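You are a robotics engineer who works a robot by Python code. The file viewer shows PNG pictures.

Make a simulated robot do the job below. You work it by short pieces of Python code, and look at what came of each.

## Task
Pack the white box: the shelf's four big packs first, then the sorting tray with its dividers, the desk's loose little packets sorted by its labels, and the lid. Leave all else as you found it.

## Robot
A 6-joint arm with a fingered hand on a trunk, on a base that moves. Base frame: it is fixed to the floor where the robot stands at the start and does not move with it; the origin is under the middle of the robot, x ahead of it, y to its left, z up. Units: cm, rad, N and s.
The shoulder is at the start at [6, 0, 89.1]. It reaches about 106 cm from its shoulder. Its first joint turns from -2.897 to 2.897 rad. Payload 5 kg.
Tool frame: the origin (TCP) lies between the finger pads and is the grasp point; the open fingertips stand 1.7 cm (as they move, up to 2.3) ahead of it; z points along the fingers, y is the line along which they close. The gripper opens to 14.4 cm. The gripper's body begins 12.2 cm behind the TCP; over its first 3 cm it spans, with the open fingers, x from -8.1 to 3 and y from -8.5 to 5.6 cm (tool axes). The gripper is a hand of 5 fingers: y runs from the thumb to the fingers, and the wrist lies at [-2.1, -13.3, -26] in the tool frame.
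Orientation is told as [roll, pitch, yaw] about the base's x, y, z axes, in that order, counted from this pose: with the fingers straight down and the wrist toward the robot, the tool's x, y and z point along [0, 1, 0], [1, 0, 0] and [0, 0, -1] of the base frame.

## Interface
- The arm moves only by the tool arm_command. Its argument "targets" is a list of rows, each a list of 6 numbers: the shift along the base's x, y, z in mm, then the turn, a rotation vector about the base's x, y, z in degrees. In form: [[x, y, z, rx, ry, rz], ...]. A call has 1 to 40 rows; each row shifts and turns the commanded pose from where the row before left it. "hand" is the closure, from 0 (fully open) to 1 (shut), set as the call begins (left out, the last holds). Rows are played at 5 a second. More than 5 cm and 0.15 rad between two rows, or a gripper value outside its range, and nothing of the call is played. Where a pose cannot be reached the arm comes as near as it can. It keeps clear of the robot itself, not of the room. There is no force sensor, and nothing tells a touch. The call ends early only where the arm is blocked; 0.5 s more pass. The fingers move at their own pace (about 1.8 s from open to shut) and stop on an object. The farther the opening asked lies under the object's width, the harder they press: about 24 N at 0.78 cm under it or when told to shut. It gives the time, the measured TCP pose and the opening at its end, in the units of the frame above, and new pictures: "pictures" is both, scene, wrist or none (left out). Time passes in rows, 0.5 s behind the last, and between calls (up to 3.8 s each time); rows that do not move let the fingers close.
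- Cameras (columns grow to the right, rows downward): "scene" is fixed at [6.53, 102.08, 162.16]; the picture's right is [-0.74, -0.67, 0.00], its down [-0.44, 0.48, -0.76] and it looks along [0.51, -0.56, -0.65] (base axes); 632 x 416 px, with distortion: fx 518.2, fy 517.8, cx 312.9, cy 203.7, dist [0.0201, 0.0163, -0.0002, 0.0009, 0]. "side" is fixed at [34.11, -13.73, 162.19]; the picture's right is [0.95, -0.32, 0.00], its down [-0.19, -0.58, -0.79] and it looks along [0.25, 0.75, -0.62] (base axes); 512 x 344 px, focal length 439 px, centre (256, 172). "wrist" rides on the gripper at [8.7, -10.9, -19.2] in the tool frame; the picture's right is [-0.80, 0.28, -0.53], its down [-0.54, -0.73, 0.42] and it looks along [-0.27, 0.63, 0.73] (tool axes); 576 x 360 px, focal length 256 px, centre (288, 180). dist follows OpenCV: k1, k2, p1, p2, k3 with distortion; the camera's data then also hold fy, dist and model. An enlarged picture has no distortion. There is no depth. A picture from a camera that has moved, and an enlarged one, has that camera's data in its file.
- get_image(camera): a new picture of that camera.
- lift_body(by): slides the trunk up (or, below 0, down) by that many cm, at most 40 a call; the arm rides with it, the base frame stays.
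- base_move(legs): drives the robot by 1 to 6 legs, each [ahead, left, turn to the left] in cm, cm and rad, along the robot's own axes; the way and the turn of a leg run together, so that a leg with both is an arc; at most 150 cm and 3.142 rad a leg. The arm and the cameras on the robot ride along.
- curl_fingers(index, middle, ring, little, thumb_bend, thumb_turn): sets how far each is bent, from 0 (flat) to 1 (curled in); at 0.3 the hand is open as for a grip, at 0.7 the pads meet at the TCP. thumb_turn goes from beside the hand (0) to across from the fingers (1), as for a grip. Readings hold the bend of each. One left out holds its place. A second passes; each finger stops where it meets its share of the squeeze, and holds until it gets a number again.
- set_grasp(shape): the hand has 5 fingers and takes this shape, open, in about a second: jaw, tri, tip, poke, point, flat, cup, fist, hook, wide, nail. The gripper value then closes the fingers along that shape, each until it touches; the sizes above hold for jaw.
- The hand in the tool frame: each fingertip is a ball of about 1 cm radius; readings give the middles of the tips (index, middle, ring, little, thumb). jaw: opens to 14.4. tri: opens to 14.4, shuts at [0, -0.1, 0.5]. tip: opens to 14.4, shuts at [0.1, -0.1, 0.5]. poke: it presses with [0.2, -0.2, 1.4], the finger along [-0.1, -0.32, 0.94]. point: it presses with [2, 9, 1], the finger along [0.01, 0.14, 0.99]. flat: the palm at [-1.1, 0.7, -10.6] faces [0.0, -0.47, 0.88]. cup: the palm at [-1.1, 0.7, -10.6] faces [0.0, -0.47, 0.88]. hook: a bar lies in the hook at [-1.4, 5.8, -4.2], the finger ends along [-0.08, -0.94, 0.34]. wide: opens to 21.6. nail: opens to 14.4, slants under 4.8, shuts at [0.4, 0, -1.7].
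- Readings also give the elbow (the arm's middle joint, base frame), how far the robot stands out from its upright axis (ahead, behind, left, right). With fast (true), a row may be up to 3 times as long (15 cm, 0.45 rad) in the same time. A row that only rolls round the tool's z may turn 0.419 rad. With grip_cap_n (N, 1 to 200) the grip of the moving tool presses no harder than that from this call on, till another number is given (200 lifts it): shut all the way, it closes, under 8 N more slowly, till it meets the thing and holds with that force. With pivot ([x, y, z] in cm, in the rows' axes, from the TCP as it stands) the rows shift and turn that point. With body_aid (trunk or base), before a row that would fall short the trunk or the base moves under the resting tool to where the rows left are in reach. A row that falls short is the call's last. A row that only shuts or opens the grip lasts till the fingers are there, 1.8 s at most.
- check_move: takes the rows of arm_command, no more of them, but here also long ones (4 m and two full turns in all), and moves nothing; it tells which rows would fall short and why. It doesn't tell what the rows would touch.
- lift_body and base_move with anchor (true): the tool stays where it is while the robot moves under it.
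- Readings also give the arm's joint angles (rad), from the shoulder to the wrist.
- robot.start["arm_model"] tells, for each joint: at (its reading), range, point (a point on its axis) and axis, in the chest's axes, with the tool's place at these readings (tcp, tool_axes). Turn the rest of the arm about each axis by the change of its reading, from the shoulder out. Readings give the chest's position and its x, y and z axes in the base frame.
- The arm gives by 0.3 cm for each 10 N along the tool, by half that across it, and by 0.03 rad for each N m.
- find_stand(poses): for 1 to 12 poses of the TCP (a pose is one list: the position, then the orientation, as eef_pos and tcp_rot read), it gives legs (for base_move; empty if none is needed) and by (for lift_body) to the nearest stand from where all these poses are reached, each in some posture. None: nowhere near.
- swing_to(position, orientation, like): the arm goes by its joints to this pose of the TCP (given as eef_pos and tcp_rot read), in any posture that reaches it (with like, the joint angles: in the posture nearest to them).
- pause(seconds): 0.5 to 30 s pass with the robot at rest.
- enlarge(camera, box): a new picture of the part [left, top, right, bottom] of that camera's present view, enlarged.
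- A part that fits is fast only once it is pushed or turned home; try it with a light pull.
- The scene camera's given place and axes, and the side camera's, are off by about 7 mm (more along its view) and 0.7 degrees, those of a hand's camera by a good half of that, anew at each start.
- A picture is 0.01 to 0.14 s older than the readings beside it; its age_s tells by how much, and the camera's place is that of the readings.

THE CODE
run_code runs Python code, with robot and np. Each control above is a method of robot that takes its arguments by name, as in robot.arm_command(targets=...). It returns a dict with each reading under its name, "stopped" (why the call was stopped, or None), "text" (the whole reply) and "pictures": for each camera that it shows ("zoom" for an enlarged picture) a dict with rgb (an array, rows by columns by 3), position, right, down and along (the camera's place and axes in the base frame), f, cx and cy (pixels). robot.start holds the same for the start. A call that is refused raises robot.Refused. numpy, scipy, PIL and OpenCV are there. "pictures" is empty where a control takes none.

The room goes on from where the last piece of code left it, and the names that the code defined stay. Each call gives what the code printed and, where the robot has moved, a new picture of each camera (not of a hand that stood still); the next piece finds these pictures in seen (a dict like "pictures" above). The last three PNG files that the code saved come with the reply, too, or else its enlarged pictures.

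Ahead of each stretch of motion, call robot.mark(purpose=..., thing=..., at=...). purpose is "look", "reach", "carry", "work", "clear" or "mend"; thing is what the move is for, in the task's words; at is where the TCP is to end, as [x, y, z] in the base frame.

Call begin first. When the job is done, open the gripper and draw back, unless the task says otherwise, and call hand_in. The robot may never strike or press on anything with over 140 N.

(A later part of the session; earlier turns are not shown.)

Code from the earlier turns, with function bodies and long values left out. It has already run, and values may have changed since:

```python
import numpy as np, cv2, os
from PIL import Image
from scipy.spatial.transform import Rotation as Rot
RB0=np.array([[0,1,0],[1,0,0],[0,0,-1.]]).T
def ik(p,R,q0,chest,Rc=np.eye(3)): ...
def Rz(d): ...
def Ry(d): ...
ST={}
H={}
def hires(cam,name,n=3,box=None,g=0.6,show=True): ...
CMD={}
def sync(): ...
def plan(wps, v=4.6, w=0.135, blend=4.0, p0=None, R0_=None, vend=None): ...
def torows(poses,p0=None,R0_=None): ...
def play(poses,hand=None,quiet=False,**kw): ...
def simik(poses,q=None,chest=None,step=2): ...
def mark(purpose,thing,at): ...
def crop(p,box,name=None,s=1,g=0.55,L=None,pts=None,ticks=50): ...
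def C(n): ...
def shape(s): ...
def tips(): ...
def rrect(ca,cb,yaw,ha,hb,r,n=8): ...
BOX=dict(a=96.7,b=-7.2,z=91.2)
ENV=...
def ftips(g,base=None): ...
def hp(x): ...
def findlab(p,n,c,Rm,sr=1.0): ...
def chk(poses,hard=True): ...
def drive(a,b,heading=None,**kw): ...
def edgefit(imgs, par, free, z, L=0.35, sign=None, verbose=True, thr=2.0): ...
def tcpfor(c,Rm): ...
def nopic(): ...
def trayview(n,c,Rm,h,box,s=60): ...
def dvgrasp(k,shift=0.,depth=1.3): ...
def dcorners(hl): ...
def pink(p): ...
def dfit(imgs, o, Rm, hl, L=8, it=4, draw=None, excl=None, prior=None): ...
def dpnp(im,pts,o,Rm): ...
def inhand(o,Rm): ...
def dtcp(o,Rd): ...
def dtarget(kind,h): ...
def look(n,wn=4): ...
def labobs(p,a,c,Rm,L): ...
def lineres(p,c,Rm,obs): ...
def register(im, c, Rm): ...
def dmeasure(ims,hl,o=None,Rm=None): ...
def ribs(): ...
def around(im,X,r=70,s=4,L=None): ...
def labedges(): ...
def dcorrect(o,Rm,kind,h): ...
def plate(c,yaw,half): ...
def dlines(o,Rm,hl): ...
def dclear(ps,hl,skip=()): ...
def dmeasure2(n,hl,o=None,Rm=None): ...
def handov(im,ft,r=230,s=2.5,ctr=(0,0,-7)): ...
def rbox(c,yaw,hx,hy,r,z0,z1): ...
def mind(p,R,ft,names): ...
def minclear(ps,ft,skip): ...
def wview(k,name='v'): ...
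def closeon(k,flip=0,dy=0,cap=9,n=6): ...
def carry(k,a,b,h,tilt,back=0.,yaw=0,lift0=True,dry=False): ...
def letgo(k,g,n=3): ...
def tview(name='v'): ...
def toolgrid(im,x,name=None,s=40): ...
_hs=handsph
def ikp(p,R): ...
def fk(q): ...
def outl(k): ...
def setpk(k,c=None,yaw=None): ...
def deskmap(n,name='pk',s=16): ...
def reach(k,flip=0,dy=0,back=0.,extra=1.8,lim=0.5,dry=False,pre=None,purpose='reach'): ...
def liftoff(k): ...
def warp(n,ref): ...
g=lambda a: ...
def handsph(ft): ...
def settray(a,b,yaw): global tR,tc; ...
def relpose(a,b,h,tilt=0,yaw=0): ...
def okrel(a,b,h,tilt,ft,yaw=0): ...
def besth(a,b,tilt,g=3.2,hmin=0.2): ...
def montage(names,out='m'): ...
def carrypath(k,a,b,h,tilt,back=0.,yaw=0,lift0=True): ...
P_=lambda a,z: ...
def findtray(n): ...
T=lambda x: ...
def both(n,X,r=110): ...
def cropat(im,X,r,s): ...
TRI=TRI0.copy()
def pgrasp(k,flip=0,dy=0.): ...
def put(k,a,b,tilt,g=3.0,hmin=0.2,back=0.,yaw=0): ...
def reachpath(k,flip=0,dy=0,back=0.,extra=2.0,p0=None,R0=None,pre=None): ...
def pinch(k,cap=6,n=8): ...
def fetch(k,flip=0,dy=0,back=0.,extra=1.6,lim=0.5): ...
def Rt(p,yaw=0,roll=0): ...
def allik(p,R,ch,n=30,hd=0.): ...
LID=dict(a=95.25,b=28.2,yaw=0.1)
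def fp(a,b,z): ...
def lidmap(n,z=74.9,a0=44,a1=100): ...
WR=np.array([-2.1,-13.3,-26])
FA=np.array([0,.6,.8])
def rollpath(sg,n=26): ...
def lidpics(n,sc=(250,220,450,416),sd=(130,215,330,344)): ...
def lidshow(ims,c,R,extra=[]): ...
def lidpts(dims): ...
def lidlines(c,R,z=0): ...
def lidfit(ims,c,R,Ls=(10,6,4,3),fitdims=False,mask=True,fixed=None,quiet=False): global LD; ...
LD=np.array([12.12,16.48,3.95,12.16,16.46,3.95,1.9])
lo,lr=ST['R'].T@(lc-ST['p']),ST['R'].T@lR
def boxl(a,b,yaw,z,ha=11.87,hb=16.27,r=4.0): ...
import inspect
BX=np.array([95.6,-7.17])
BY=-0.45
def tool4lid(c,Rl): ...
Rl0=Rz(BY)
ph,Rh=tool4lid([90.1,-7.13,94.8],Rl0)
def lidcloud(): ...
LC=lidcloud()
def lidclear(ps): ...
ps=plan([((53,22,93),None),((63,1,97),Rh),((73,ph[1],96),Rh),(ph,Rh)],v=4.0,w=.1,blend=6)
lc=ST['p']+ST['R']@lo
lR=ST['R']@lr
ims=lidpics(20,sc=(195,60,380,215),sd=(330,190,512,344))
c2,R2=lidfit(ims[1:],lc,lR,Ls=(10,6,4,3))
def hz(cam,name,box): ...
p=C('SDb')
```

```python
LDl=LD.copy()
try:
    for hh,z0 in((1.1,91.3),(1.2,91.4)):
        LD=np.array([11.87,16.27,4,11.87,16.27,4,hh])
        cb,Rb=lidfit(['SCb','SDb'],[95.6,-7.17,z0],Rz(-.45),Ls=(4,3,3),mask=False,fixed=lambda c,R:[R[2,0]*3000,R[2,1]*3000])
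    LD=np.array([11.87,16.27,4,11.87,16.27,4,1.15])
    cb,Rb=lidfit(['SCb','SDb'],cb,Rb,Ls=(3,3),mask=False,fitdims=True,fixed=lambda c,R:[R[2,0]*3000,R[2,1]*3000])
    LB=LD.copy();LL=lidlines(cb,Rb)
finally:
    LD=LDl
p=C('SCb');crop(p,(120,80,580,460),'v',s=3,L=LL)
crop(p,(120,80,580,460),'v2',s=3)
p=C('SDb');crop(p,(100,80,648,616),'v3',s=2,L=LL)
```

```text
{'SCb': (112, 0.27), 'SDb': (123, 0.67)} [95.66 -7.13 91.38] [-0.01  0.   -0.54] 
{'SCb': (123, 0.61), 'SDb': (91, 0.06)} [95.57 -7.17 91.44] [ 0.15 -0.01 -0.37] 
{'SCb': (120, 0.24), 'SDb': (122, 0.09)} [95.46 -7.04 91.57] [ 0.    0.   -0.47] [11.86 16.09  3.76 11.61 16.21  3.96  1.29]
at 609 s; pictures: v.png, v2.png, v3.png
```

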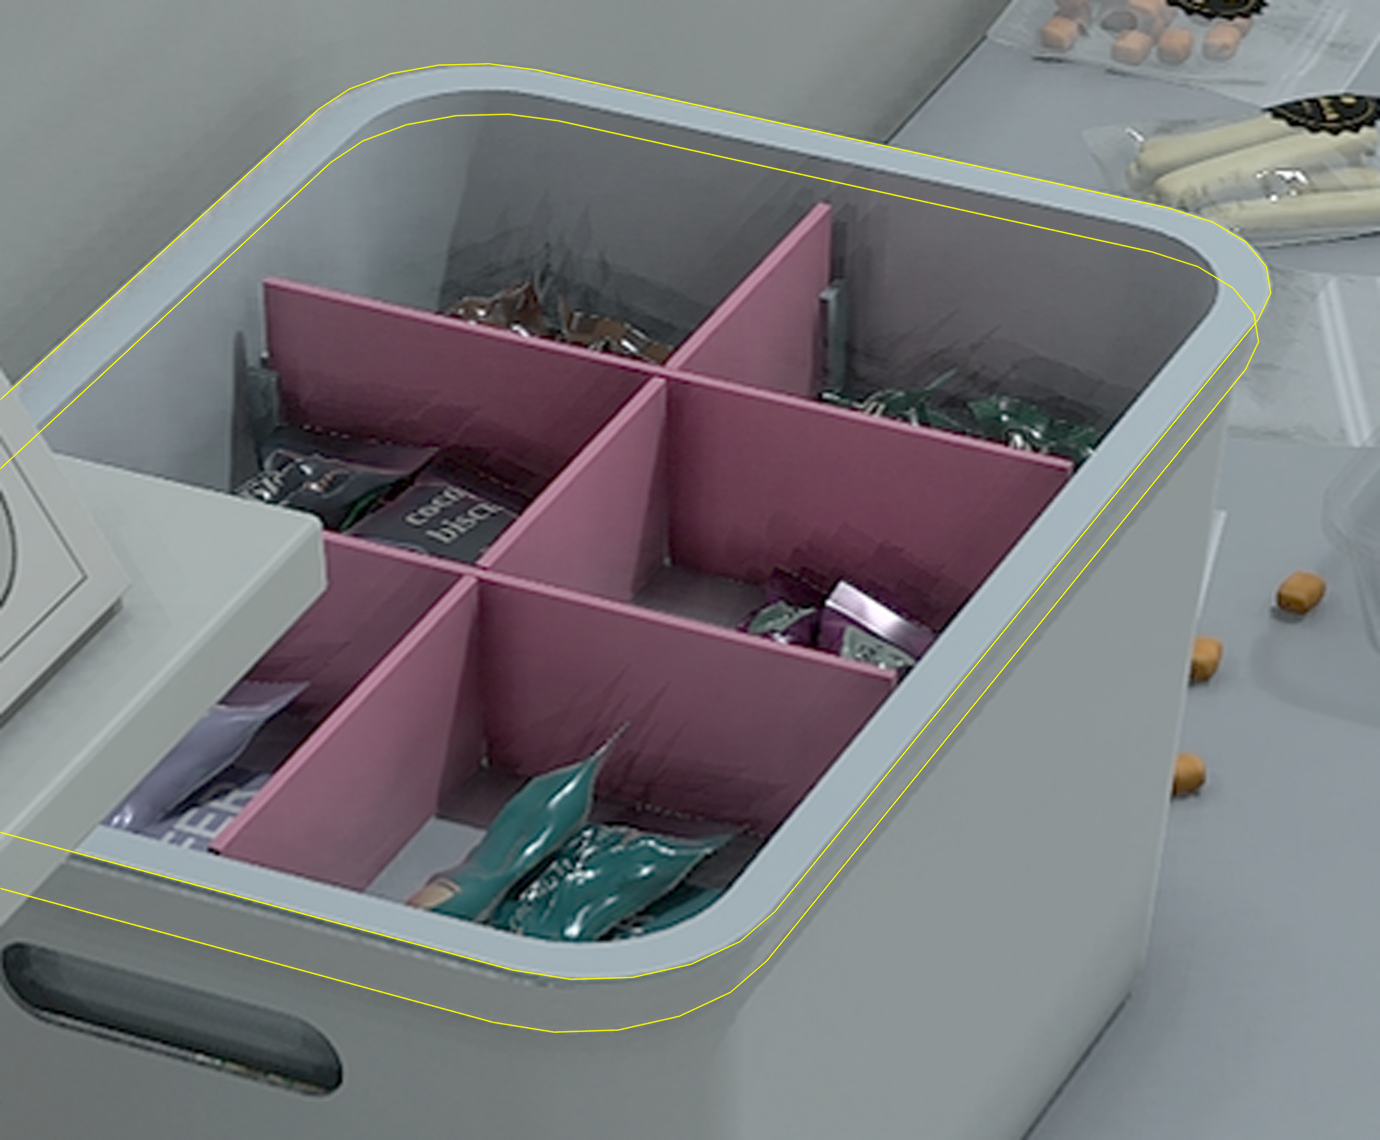

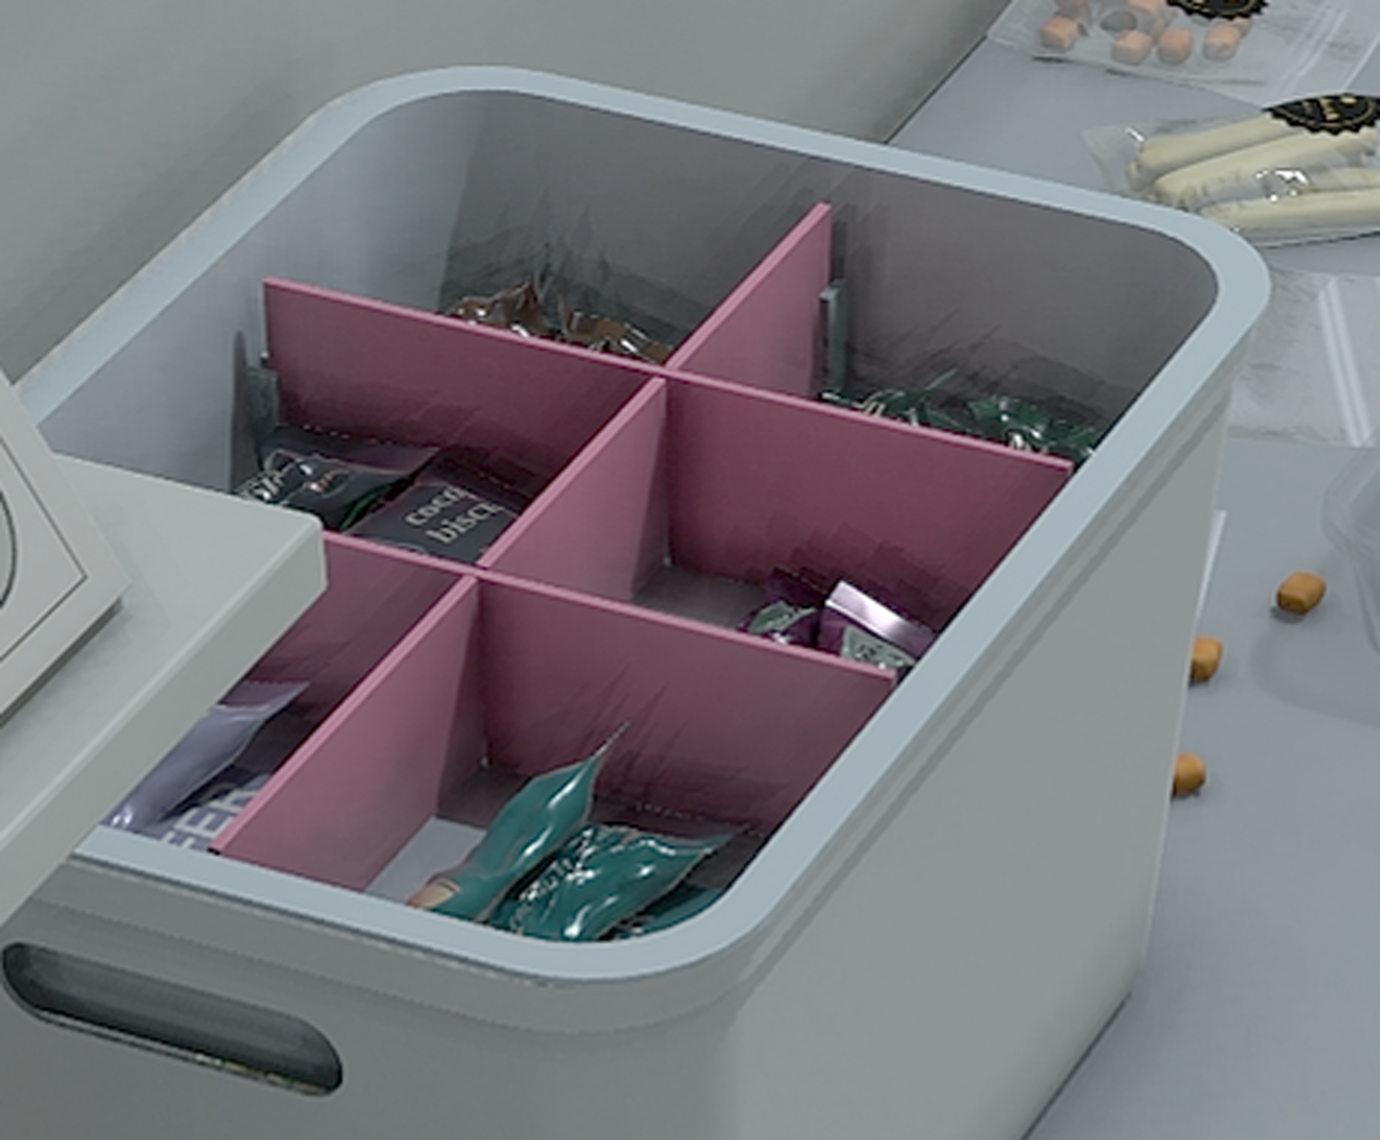

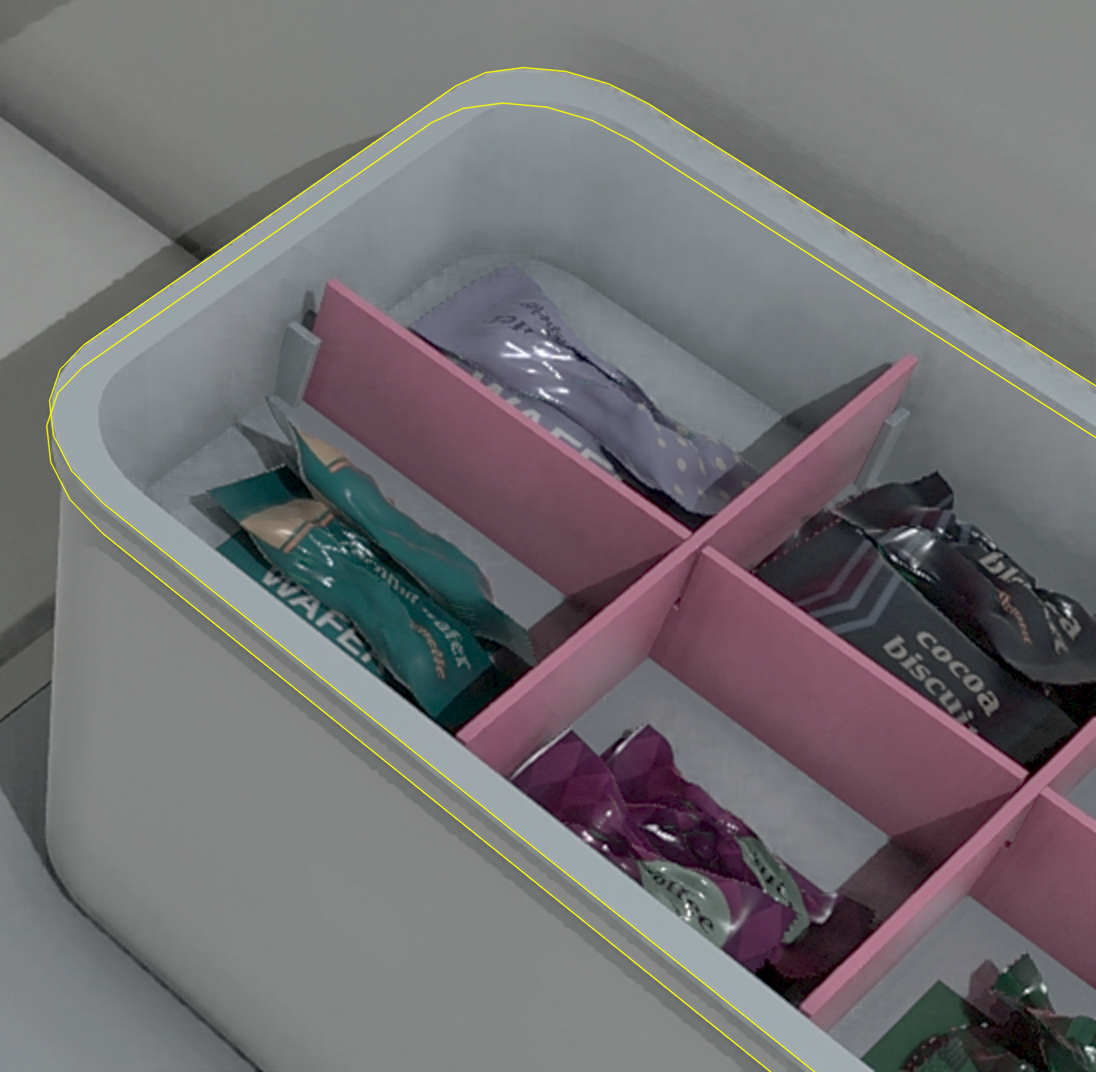

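```python
BX=np.array([95.6,-7.11]);BY=-0.47
lo=ST['R'].T@(c2-ST['p']);lr=ST['R'].T@R2
dP=CMD['p']-ST['p'];dR=CMD['R']@ST['R'].T
Rl1=Rz(BY)@Ry(-5.8);print(Rl1[:,0])
p1,R1=tool4lid([90.4,-7.07,93.9],Rl1);p2,R2t=tool4lid([90.5,-7.07,92.62],Rl1)
ps=plan([(p1+dP,dR@R1),(p2+dP,dR@R2t)],v=.8,w=.035,blend=.4)
print(len(ps),p2,minclear(ps,ST['fingertips'],['lid']),minclear(ps[-1:],ftips(4.4,TRI),['lid']));simik(ps)
mark('carry','lid',p2)
play(ps)
lc=ST['p']+ST['R']@lo;lR=ST['R']@lr;print(lc,Rot.from_matrix(lR).as_euler('xyz',degrees=True),ST['opening'],ST['fingertips'])
ims=lidpics(21,sc=(195,60,380,215),sd=(330,190,512,344))
c3,R3=lidfit(ims[1:],lc,lR,Ls=(8,6,4,3))
lidshow(ims,c3,R3,[])
```

```text
[ 0.99 -0.01  0.1 ]
7 [80.66 -6.9  91.29] {'box': (1.3, 6), 'tray': (1.7, 4)} {'box': (0.6, 0), 'tray': (1.0, 0)}
ik err 0.0 maxstep [0.01 0.05 0.   0.02 0.18 0.07 0.15] 
 end [-0.62  0.06  0.    2.28 -2.28  0.84 -0.9 ] min [-0.62 -0.04  0.    2.24 -2.28  0.7  -1.16] max [-0.62  0.06  0.    2.28 -1.97  0.84 -0.9 ]
t 610.6 p [80.68 -6.96 90.99] err [ 0.04 -0.03 -0.25] rerr [ 0.01  0.01 -0.31] open 0.0 q [-0.62  0.06  0.    2.28 -2.28  0.84 -0.9 ] chest [ 14.6  -25.49  85.9 ] stopped None
[90.53 -7.12 92.29] [-0.13 -5.61 -0.4 ] 0.0 [[  1.33   0.76   0.53]
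 [ -1.08   0.81   0.52]
 [ -3.61  -0.61  -9.29]
 [ -5.34  -0.69 -10.02]
 [ -0.03  -1.26   0.39]]
{'SC21': (115, 0.42), 'SD21': (94, 0.33)} [90.52 -7.04 92.69] [-0.42 -5.99 -0.39]
at 611 s; pictures: scene, wrist, side, v.png, v2.png, v3.png
```

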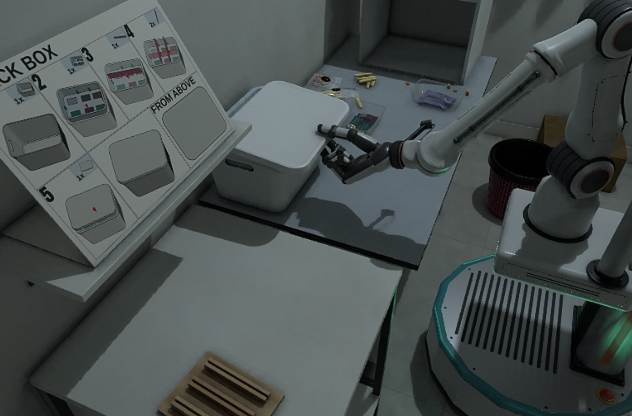

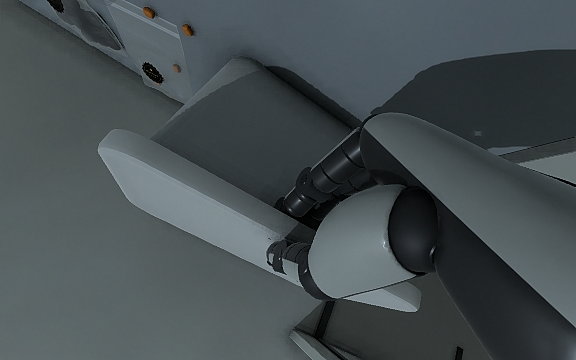

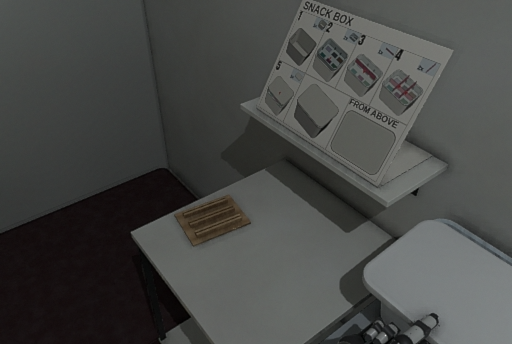

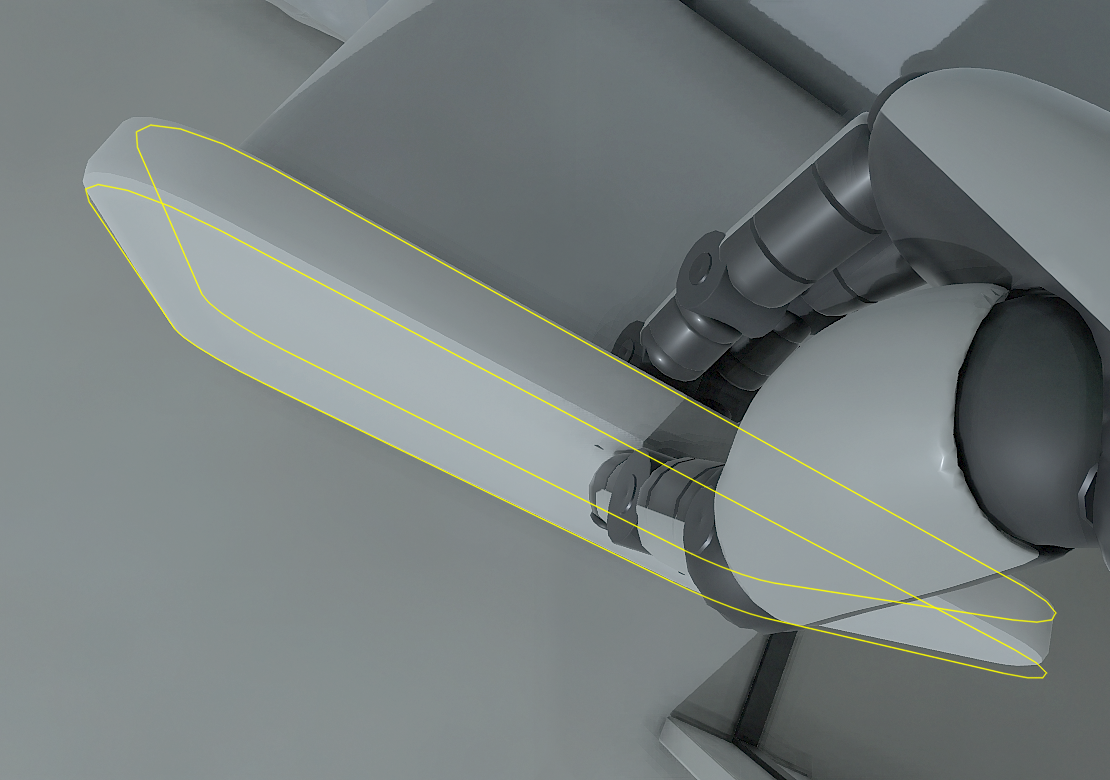

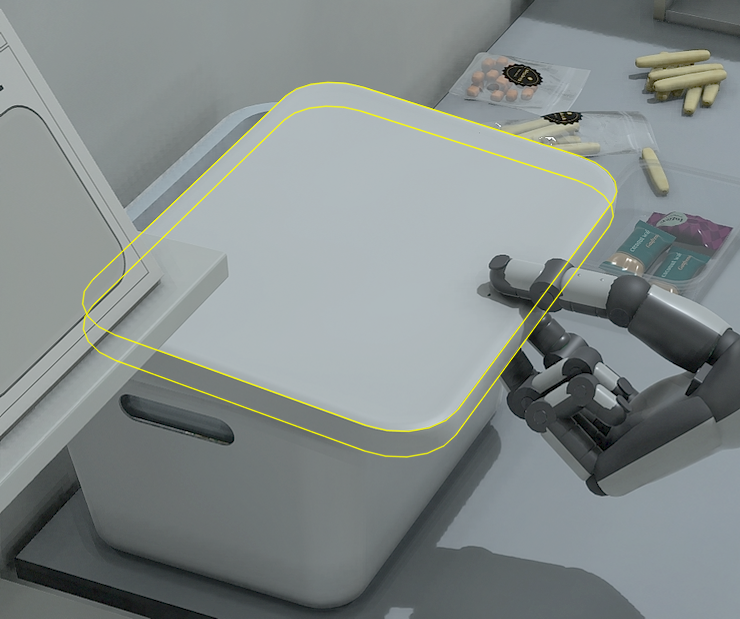

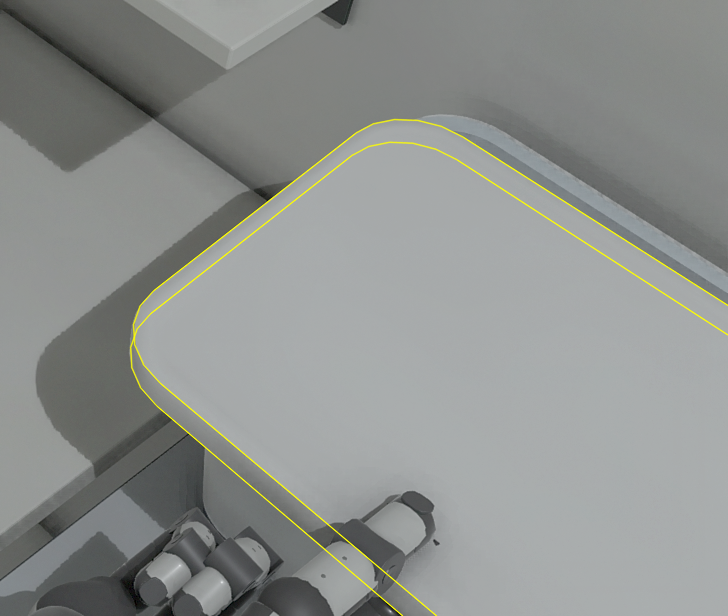

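```python
p0_=CMD['p'].copy();Rk=CMD['R'].copy();print(p0_)
mark('clear','lid',p0_+[-5.6,0,1.9])
play([(p0_,Rk)],hand=1-4.4/14.4,quiet=True)
print(ST['opening'],ST['fingertips'],tips())
ps=plan([(p0_+[-3,0,-.7],Rk),(p0_+[-5.7,0,-.5],Rk),(p0_+[-5.7,0,1.9],Rk)],v=1.6,blend=.8)
play(ps);print(len(ps),tips())
ims=lidpics(22,sc=(195,60,380,215),sd=(330,190,512,344))
c4,R4=lidfit(ims[1:],c3,R3,Ls=(8,6,4,3))
lidshow(ims,c4,R4,[])
```

```text
[80.64 -6.93 91.24]
4.44 [[ 1.17  3.08  0.61]
 [-1.27  3.14  0.59]
 [-3.55 -0.99 -7.93]
 [-5.23 -1.05 -8.87]
 [ 0.03 -3.44  0.41]] [[82.32 -8.1  88.4 ]
 [82.46 -5.67 88.45]
 [73.19 -2.89 89.59]
 [72.39 -1.15 89.41]
 [80.   -7.11 94.52]]
t 614.5 p [74.91 -6.98 93.17] err [-0.03 -0.05  0.03] rerr [-0.01 -0.05 -0.31] open 4.44 q [-0.72 -0.1   0.    2.4  -2.16  0.9  -1.01] chest [ 14.56 -25.51  85.9 ] stopped None
8 [[76.45 -8.11 90.42]
 [76.59 -5.68 90.47]
 [67.33 -2.9  91.62]
 [66.57 -1.23 91.62]
 [74.14 -7.12 96.54]]
{'SC22': (130, 0.42), 'SD22': (103, 0.38)} [90.68 -7.04 92.38] [ 0.04 -4.72 -0.51]
at 615 s; pictures: scene, wrist, side, v.png, v2.png, v3.png
```

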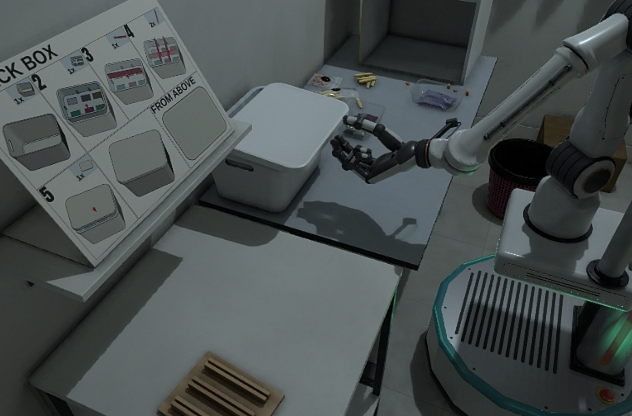

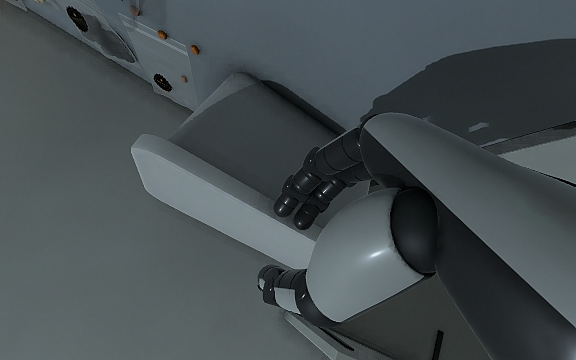

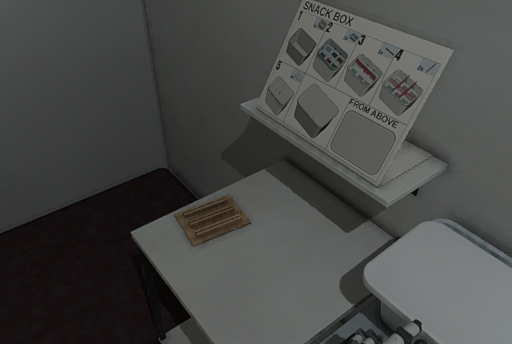

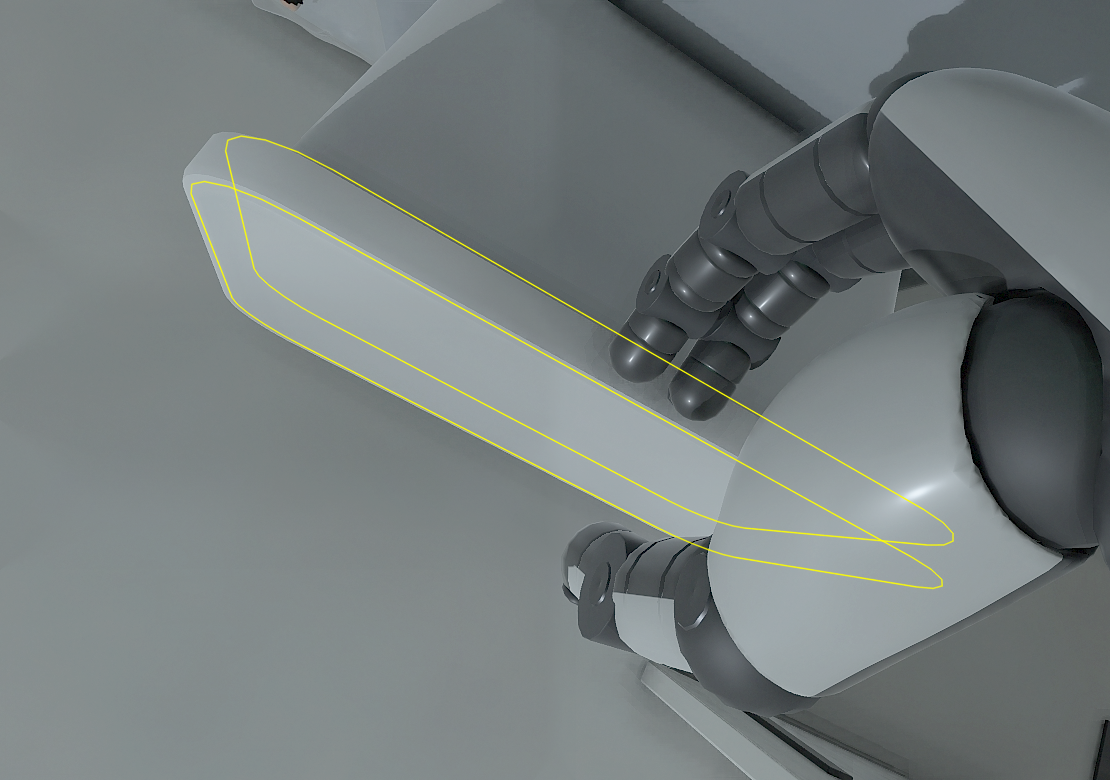

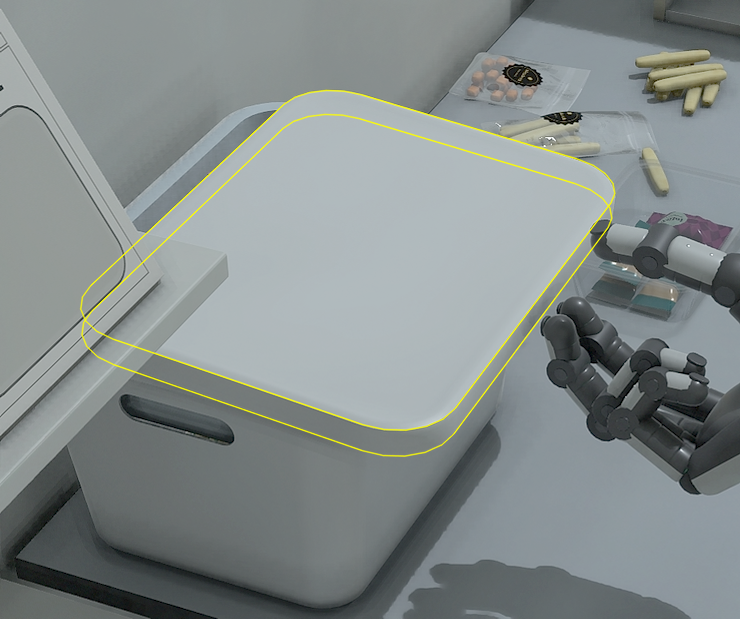

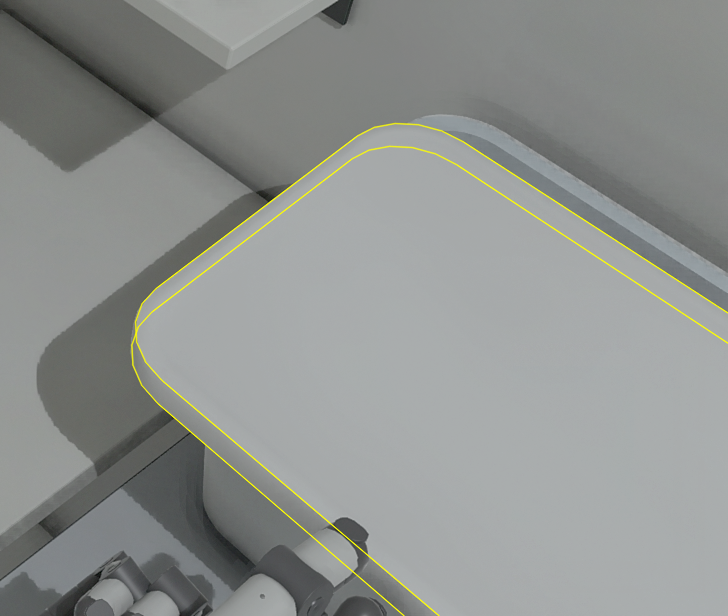

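```python
p0_=CMD['p'].copy()
mark('work','lid',p0_+[6.0,-.15,.35])
ps=plan([(p0_+[4.7,-.13,.3],Rk)],v=.9)
play(ps);print(len(ps),tips())
ims=lidpics(23,sc=(195,60,380,215),sd=(330,190,512,344))
c5,R5=lidfit(ims[1:],c4+[3.6,-.03,.1],Rz(BY)@Ry(-4),Ls=(10,6,4,3))
lidshow(ims,c5,R5,boxl(*BX,BY,91.35)[:0])
a=H['SC22']['rgb'].astype(float);b=H['SC23']['rgb'].astype(float)
Image.fromarray(np.clip(128+(b-a)*4,0,255).astype(np.uint8)).save('v.png')
```

```text
t 616.5 p [79.53 -7.19 93.42] err [-0.11 -0.14 -0.02] rerr [-0.   -0.11 -0.31] open 4.45 q [-0.63 -0.01  0.    2.29 -2.21  0.82 -0.97] chest [ 14.57 -25.5   85.9 ] stopped None
8 [[81.07 -8.33 90.67]
 [81.22 -5.89 90.72]
 [71.95 -3.12 91.86]
 [71.19 -1.44 91.87]
 [78.75 -7.34 96.79]]
{'SC23': (117, 0.4), 'SD23': (106, 0.48)} [94.56 -7.17 92.52] [ 0.11 -3.76 -0.35]
at 617 s; pictures: scene, wrist, side, v2.png, v3.png, v.png
```

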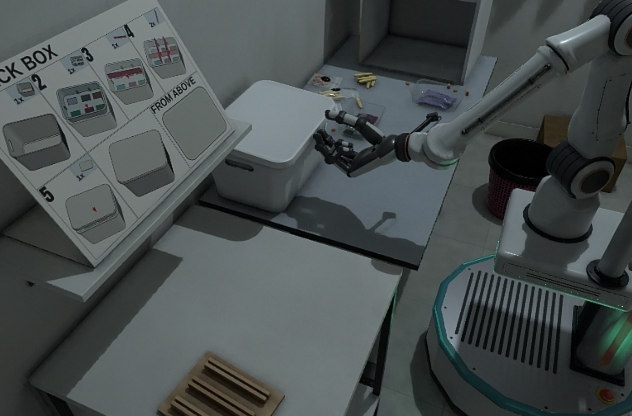

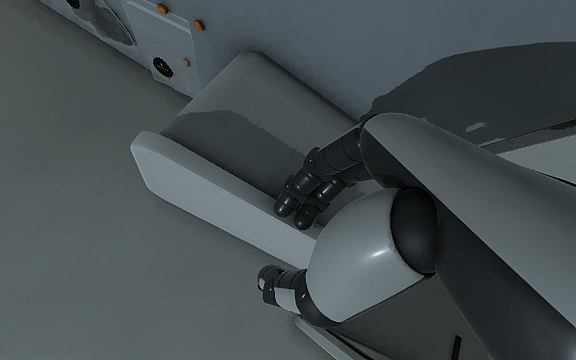

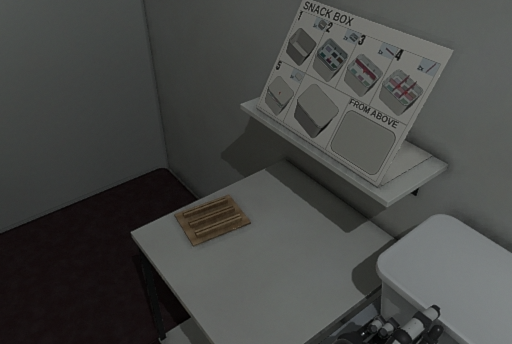

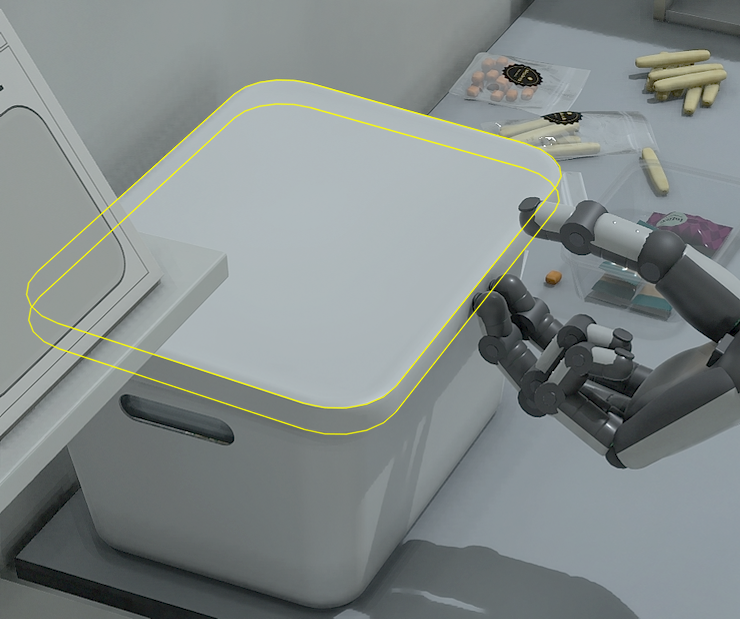

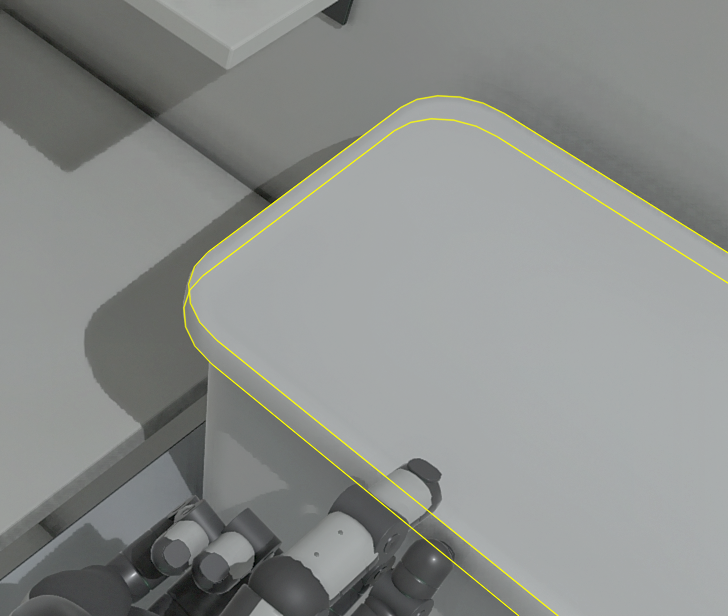

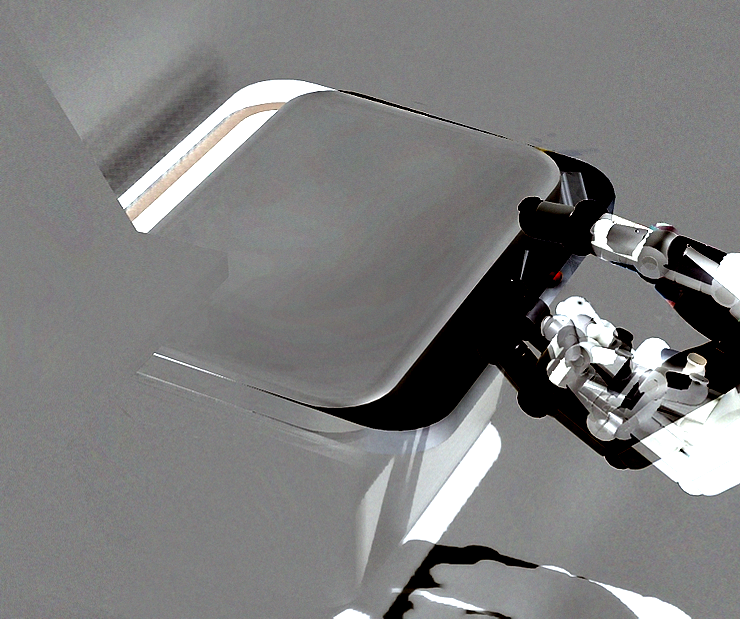

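```python
ps=plan([(CMD['p']+[1.2,0,0],Rk)],v=.45)
play(ps);print(len(ps),tips())
ims=lidpics(24,sc=(195,60,380,215),sd=(330,190,512,344))
c6,R6=lidfit(ims[1:],[95.65,-7.15,92.2],Rz(BY)@Ry(-2),Ls=(14,10,6,4,3))
lidshow(ims,c6,R6,[])
a=H['SC23']['rgb'].astype(float);b=H['SC24']['rgb'].astype(float)
Image.fromarray(np.clip(128+(b-a)*4,0,255).astype(np.uint8)).save('v.png')
```

```text
t 617.6 p [80.67 -7.05 93.53] err [-0.17  0.01  0.09] rerr [-0.   -0.11 -0.31] open 4.45 q [-0.61  0.02  0.    2.26 -2.21  0.81 -0.96] chest [ 14.57 -25.49  85.9 ] stopped None
5 [[82.21 -8.18 90.78]
 [82.36 -5.75 90.83]
 [73.09 -2.97 91.97]
 [72.33 -1.3  91.98]
 [79.89 -7.19 96.9 ]]
{'SC24': (112, 0.47), 'SD24': (107, 0.53)} [95.75 -7.15 91.74] [ 0.14  0.33 -0.49]
at 618 s; pictures: scene, wrist, side, v2.png, v3.png, v.png
```

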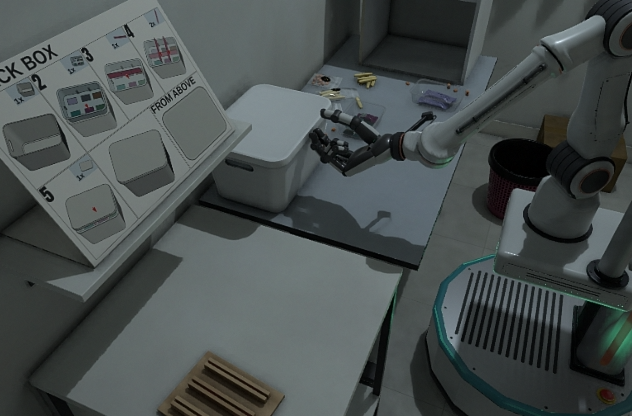

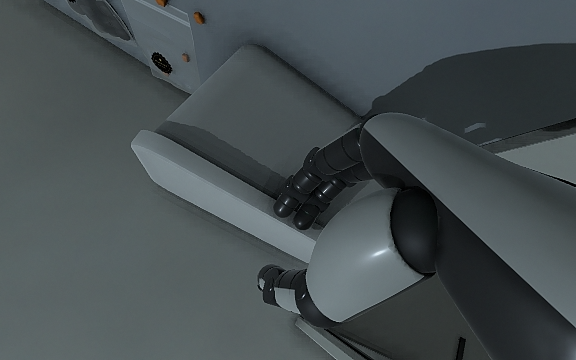

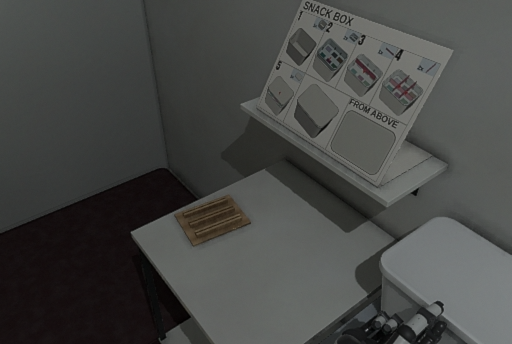

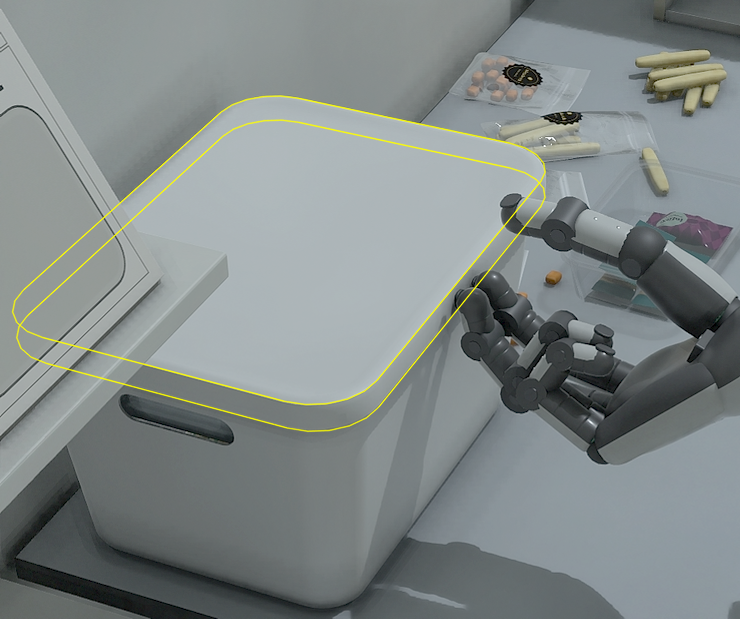

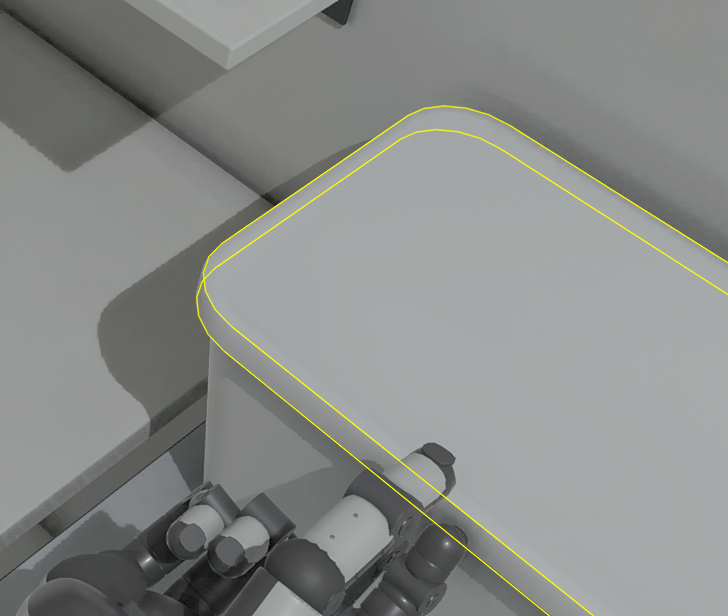

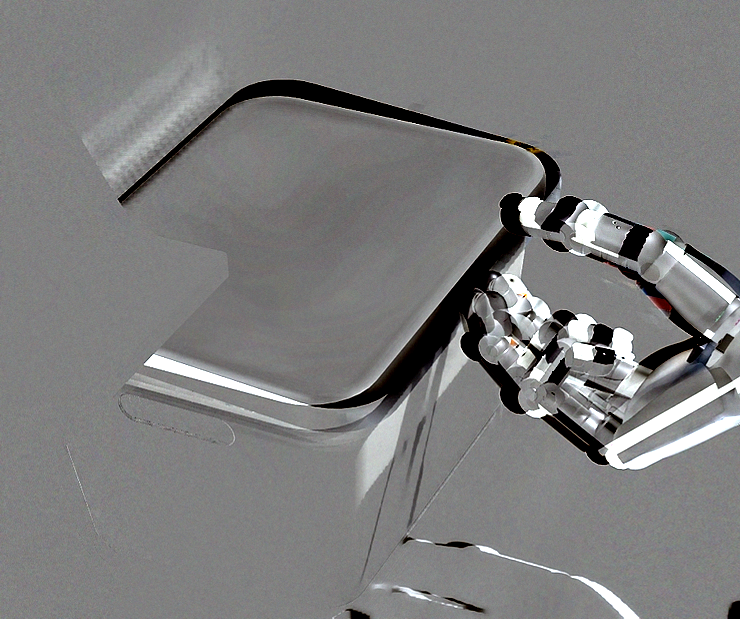

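```python
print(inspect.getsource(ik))
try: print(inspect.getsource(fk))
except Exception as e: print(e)
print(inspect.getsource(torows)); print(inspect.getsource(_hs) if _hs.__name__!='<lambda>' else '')
print(RB0,WR,FA,LID)
p=hz('scene','Z2',(45,165,140,255));crop(p,(0,0,*p['rgb'].shape[1::-1]),'v',s=1.5,g=.6)
p=hz('scene','Z3',(215,125,330,200));crop(p,(0,0,*p['rgb'].shape[1::-1]),'v2',s=2,g=.5)
```

```text
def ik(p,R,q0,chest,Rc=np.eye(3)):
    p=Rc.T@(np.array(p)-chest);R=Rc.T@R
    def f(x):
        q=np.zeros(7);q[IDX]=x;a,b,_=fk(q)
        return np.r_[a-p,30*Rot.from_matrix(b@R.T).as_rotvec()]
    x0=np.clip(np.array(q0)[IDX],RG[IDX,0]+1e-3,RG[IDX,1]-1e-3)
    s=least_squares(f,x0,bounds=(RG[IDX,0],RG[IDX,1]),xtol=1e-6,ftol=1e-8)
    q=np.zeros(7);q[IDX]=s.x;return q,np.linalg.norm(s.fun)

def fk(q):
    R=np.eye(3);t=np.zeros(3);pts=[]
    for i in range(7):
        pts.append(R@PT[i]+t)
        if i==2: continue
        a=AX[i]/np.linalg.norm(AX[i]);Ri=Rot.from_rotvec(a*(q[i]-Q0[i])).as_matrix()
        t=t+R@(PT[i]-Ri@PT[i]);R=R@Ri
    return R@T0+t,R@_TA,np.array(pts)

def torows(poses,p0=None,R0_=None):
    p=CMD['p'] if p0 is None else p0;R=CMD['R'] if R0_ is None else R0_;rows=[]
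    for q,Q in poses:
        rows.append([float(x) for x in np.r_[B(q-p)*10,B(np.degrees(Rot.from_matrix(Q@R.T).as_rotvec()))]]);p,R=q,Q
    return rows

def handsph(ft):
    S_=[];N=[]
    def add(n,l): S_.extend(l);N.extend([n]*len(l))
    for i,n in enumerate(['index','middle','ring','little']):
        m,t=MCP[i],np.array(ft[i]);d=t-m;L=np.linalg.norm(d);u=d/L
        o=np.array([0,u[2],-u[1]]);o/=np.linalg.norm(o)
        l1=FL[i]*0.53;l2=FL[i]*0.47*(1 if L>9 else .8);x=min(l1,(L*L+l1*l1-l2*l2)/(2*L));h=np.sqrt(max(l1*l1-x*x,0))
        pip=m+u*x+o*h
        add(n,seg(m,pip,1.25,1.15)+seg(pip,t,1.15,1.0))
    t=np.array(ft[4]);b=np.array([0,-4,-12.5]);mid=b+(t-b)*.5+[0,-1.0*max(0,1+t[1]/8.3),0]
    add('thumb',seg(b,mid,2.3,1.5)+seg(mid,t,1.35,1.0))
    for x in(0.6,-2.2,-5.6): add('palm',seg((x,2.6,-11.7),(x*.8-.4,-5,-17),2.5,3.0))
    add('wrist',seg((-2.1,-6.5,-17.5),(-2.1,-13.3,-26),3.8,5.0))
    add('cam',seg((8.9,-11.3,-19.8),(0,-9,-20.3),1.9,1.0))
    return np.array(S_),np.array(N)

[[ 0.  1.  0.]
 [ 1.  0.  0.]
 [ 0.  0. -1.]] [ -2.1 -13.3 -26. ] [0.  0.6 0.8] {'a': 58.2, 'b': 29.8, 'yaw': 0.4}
at 618 s; pictures: v.png, v2.png
```

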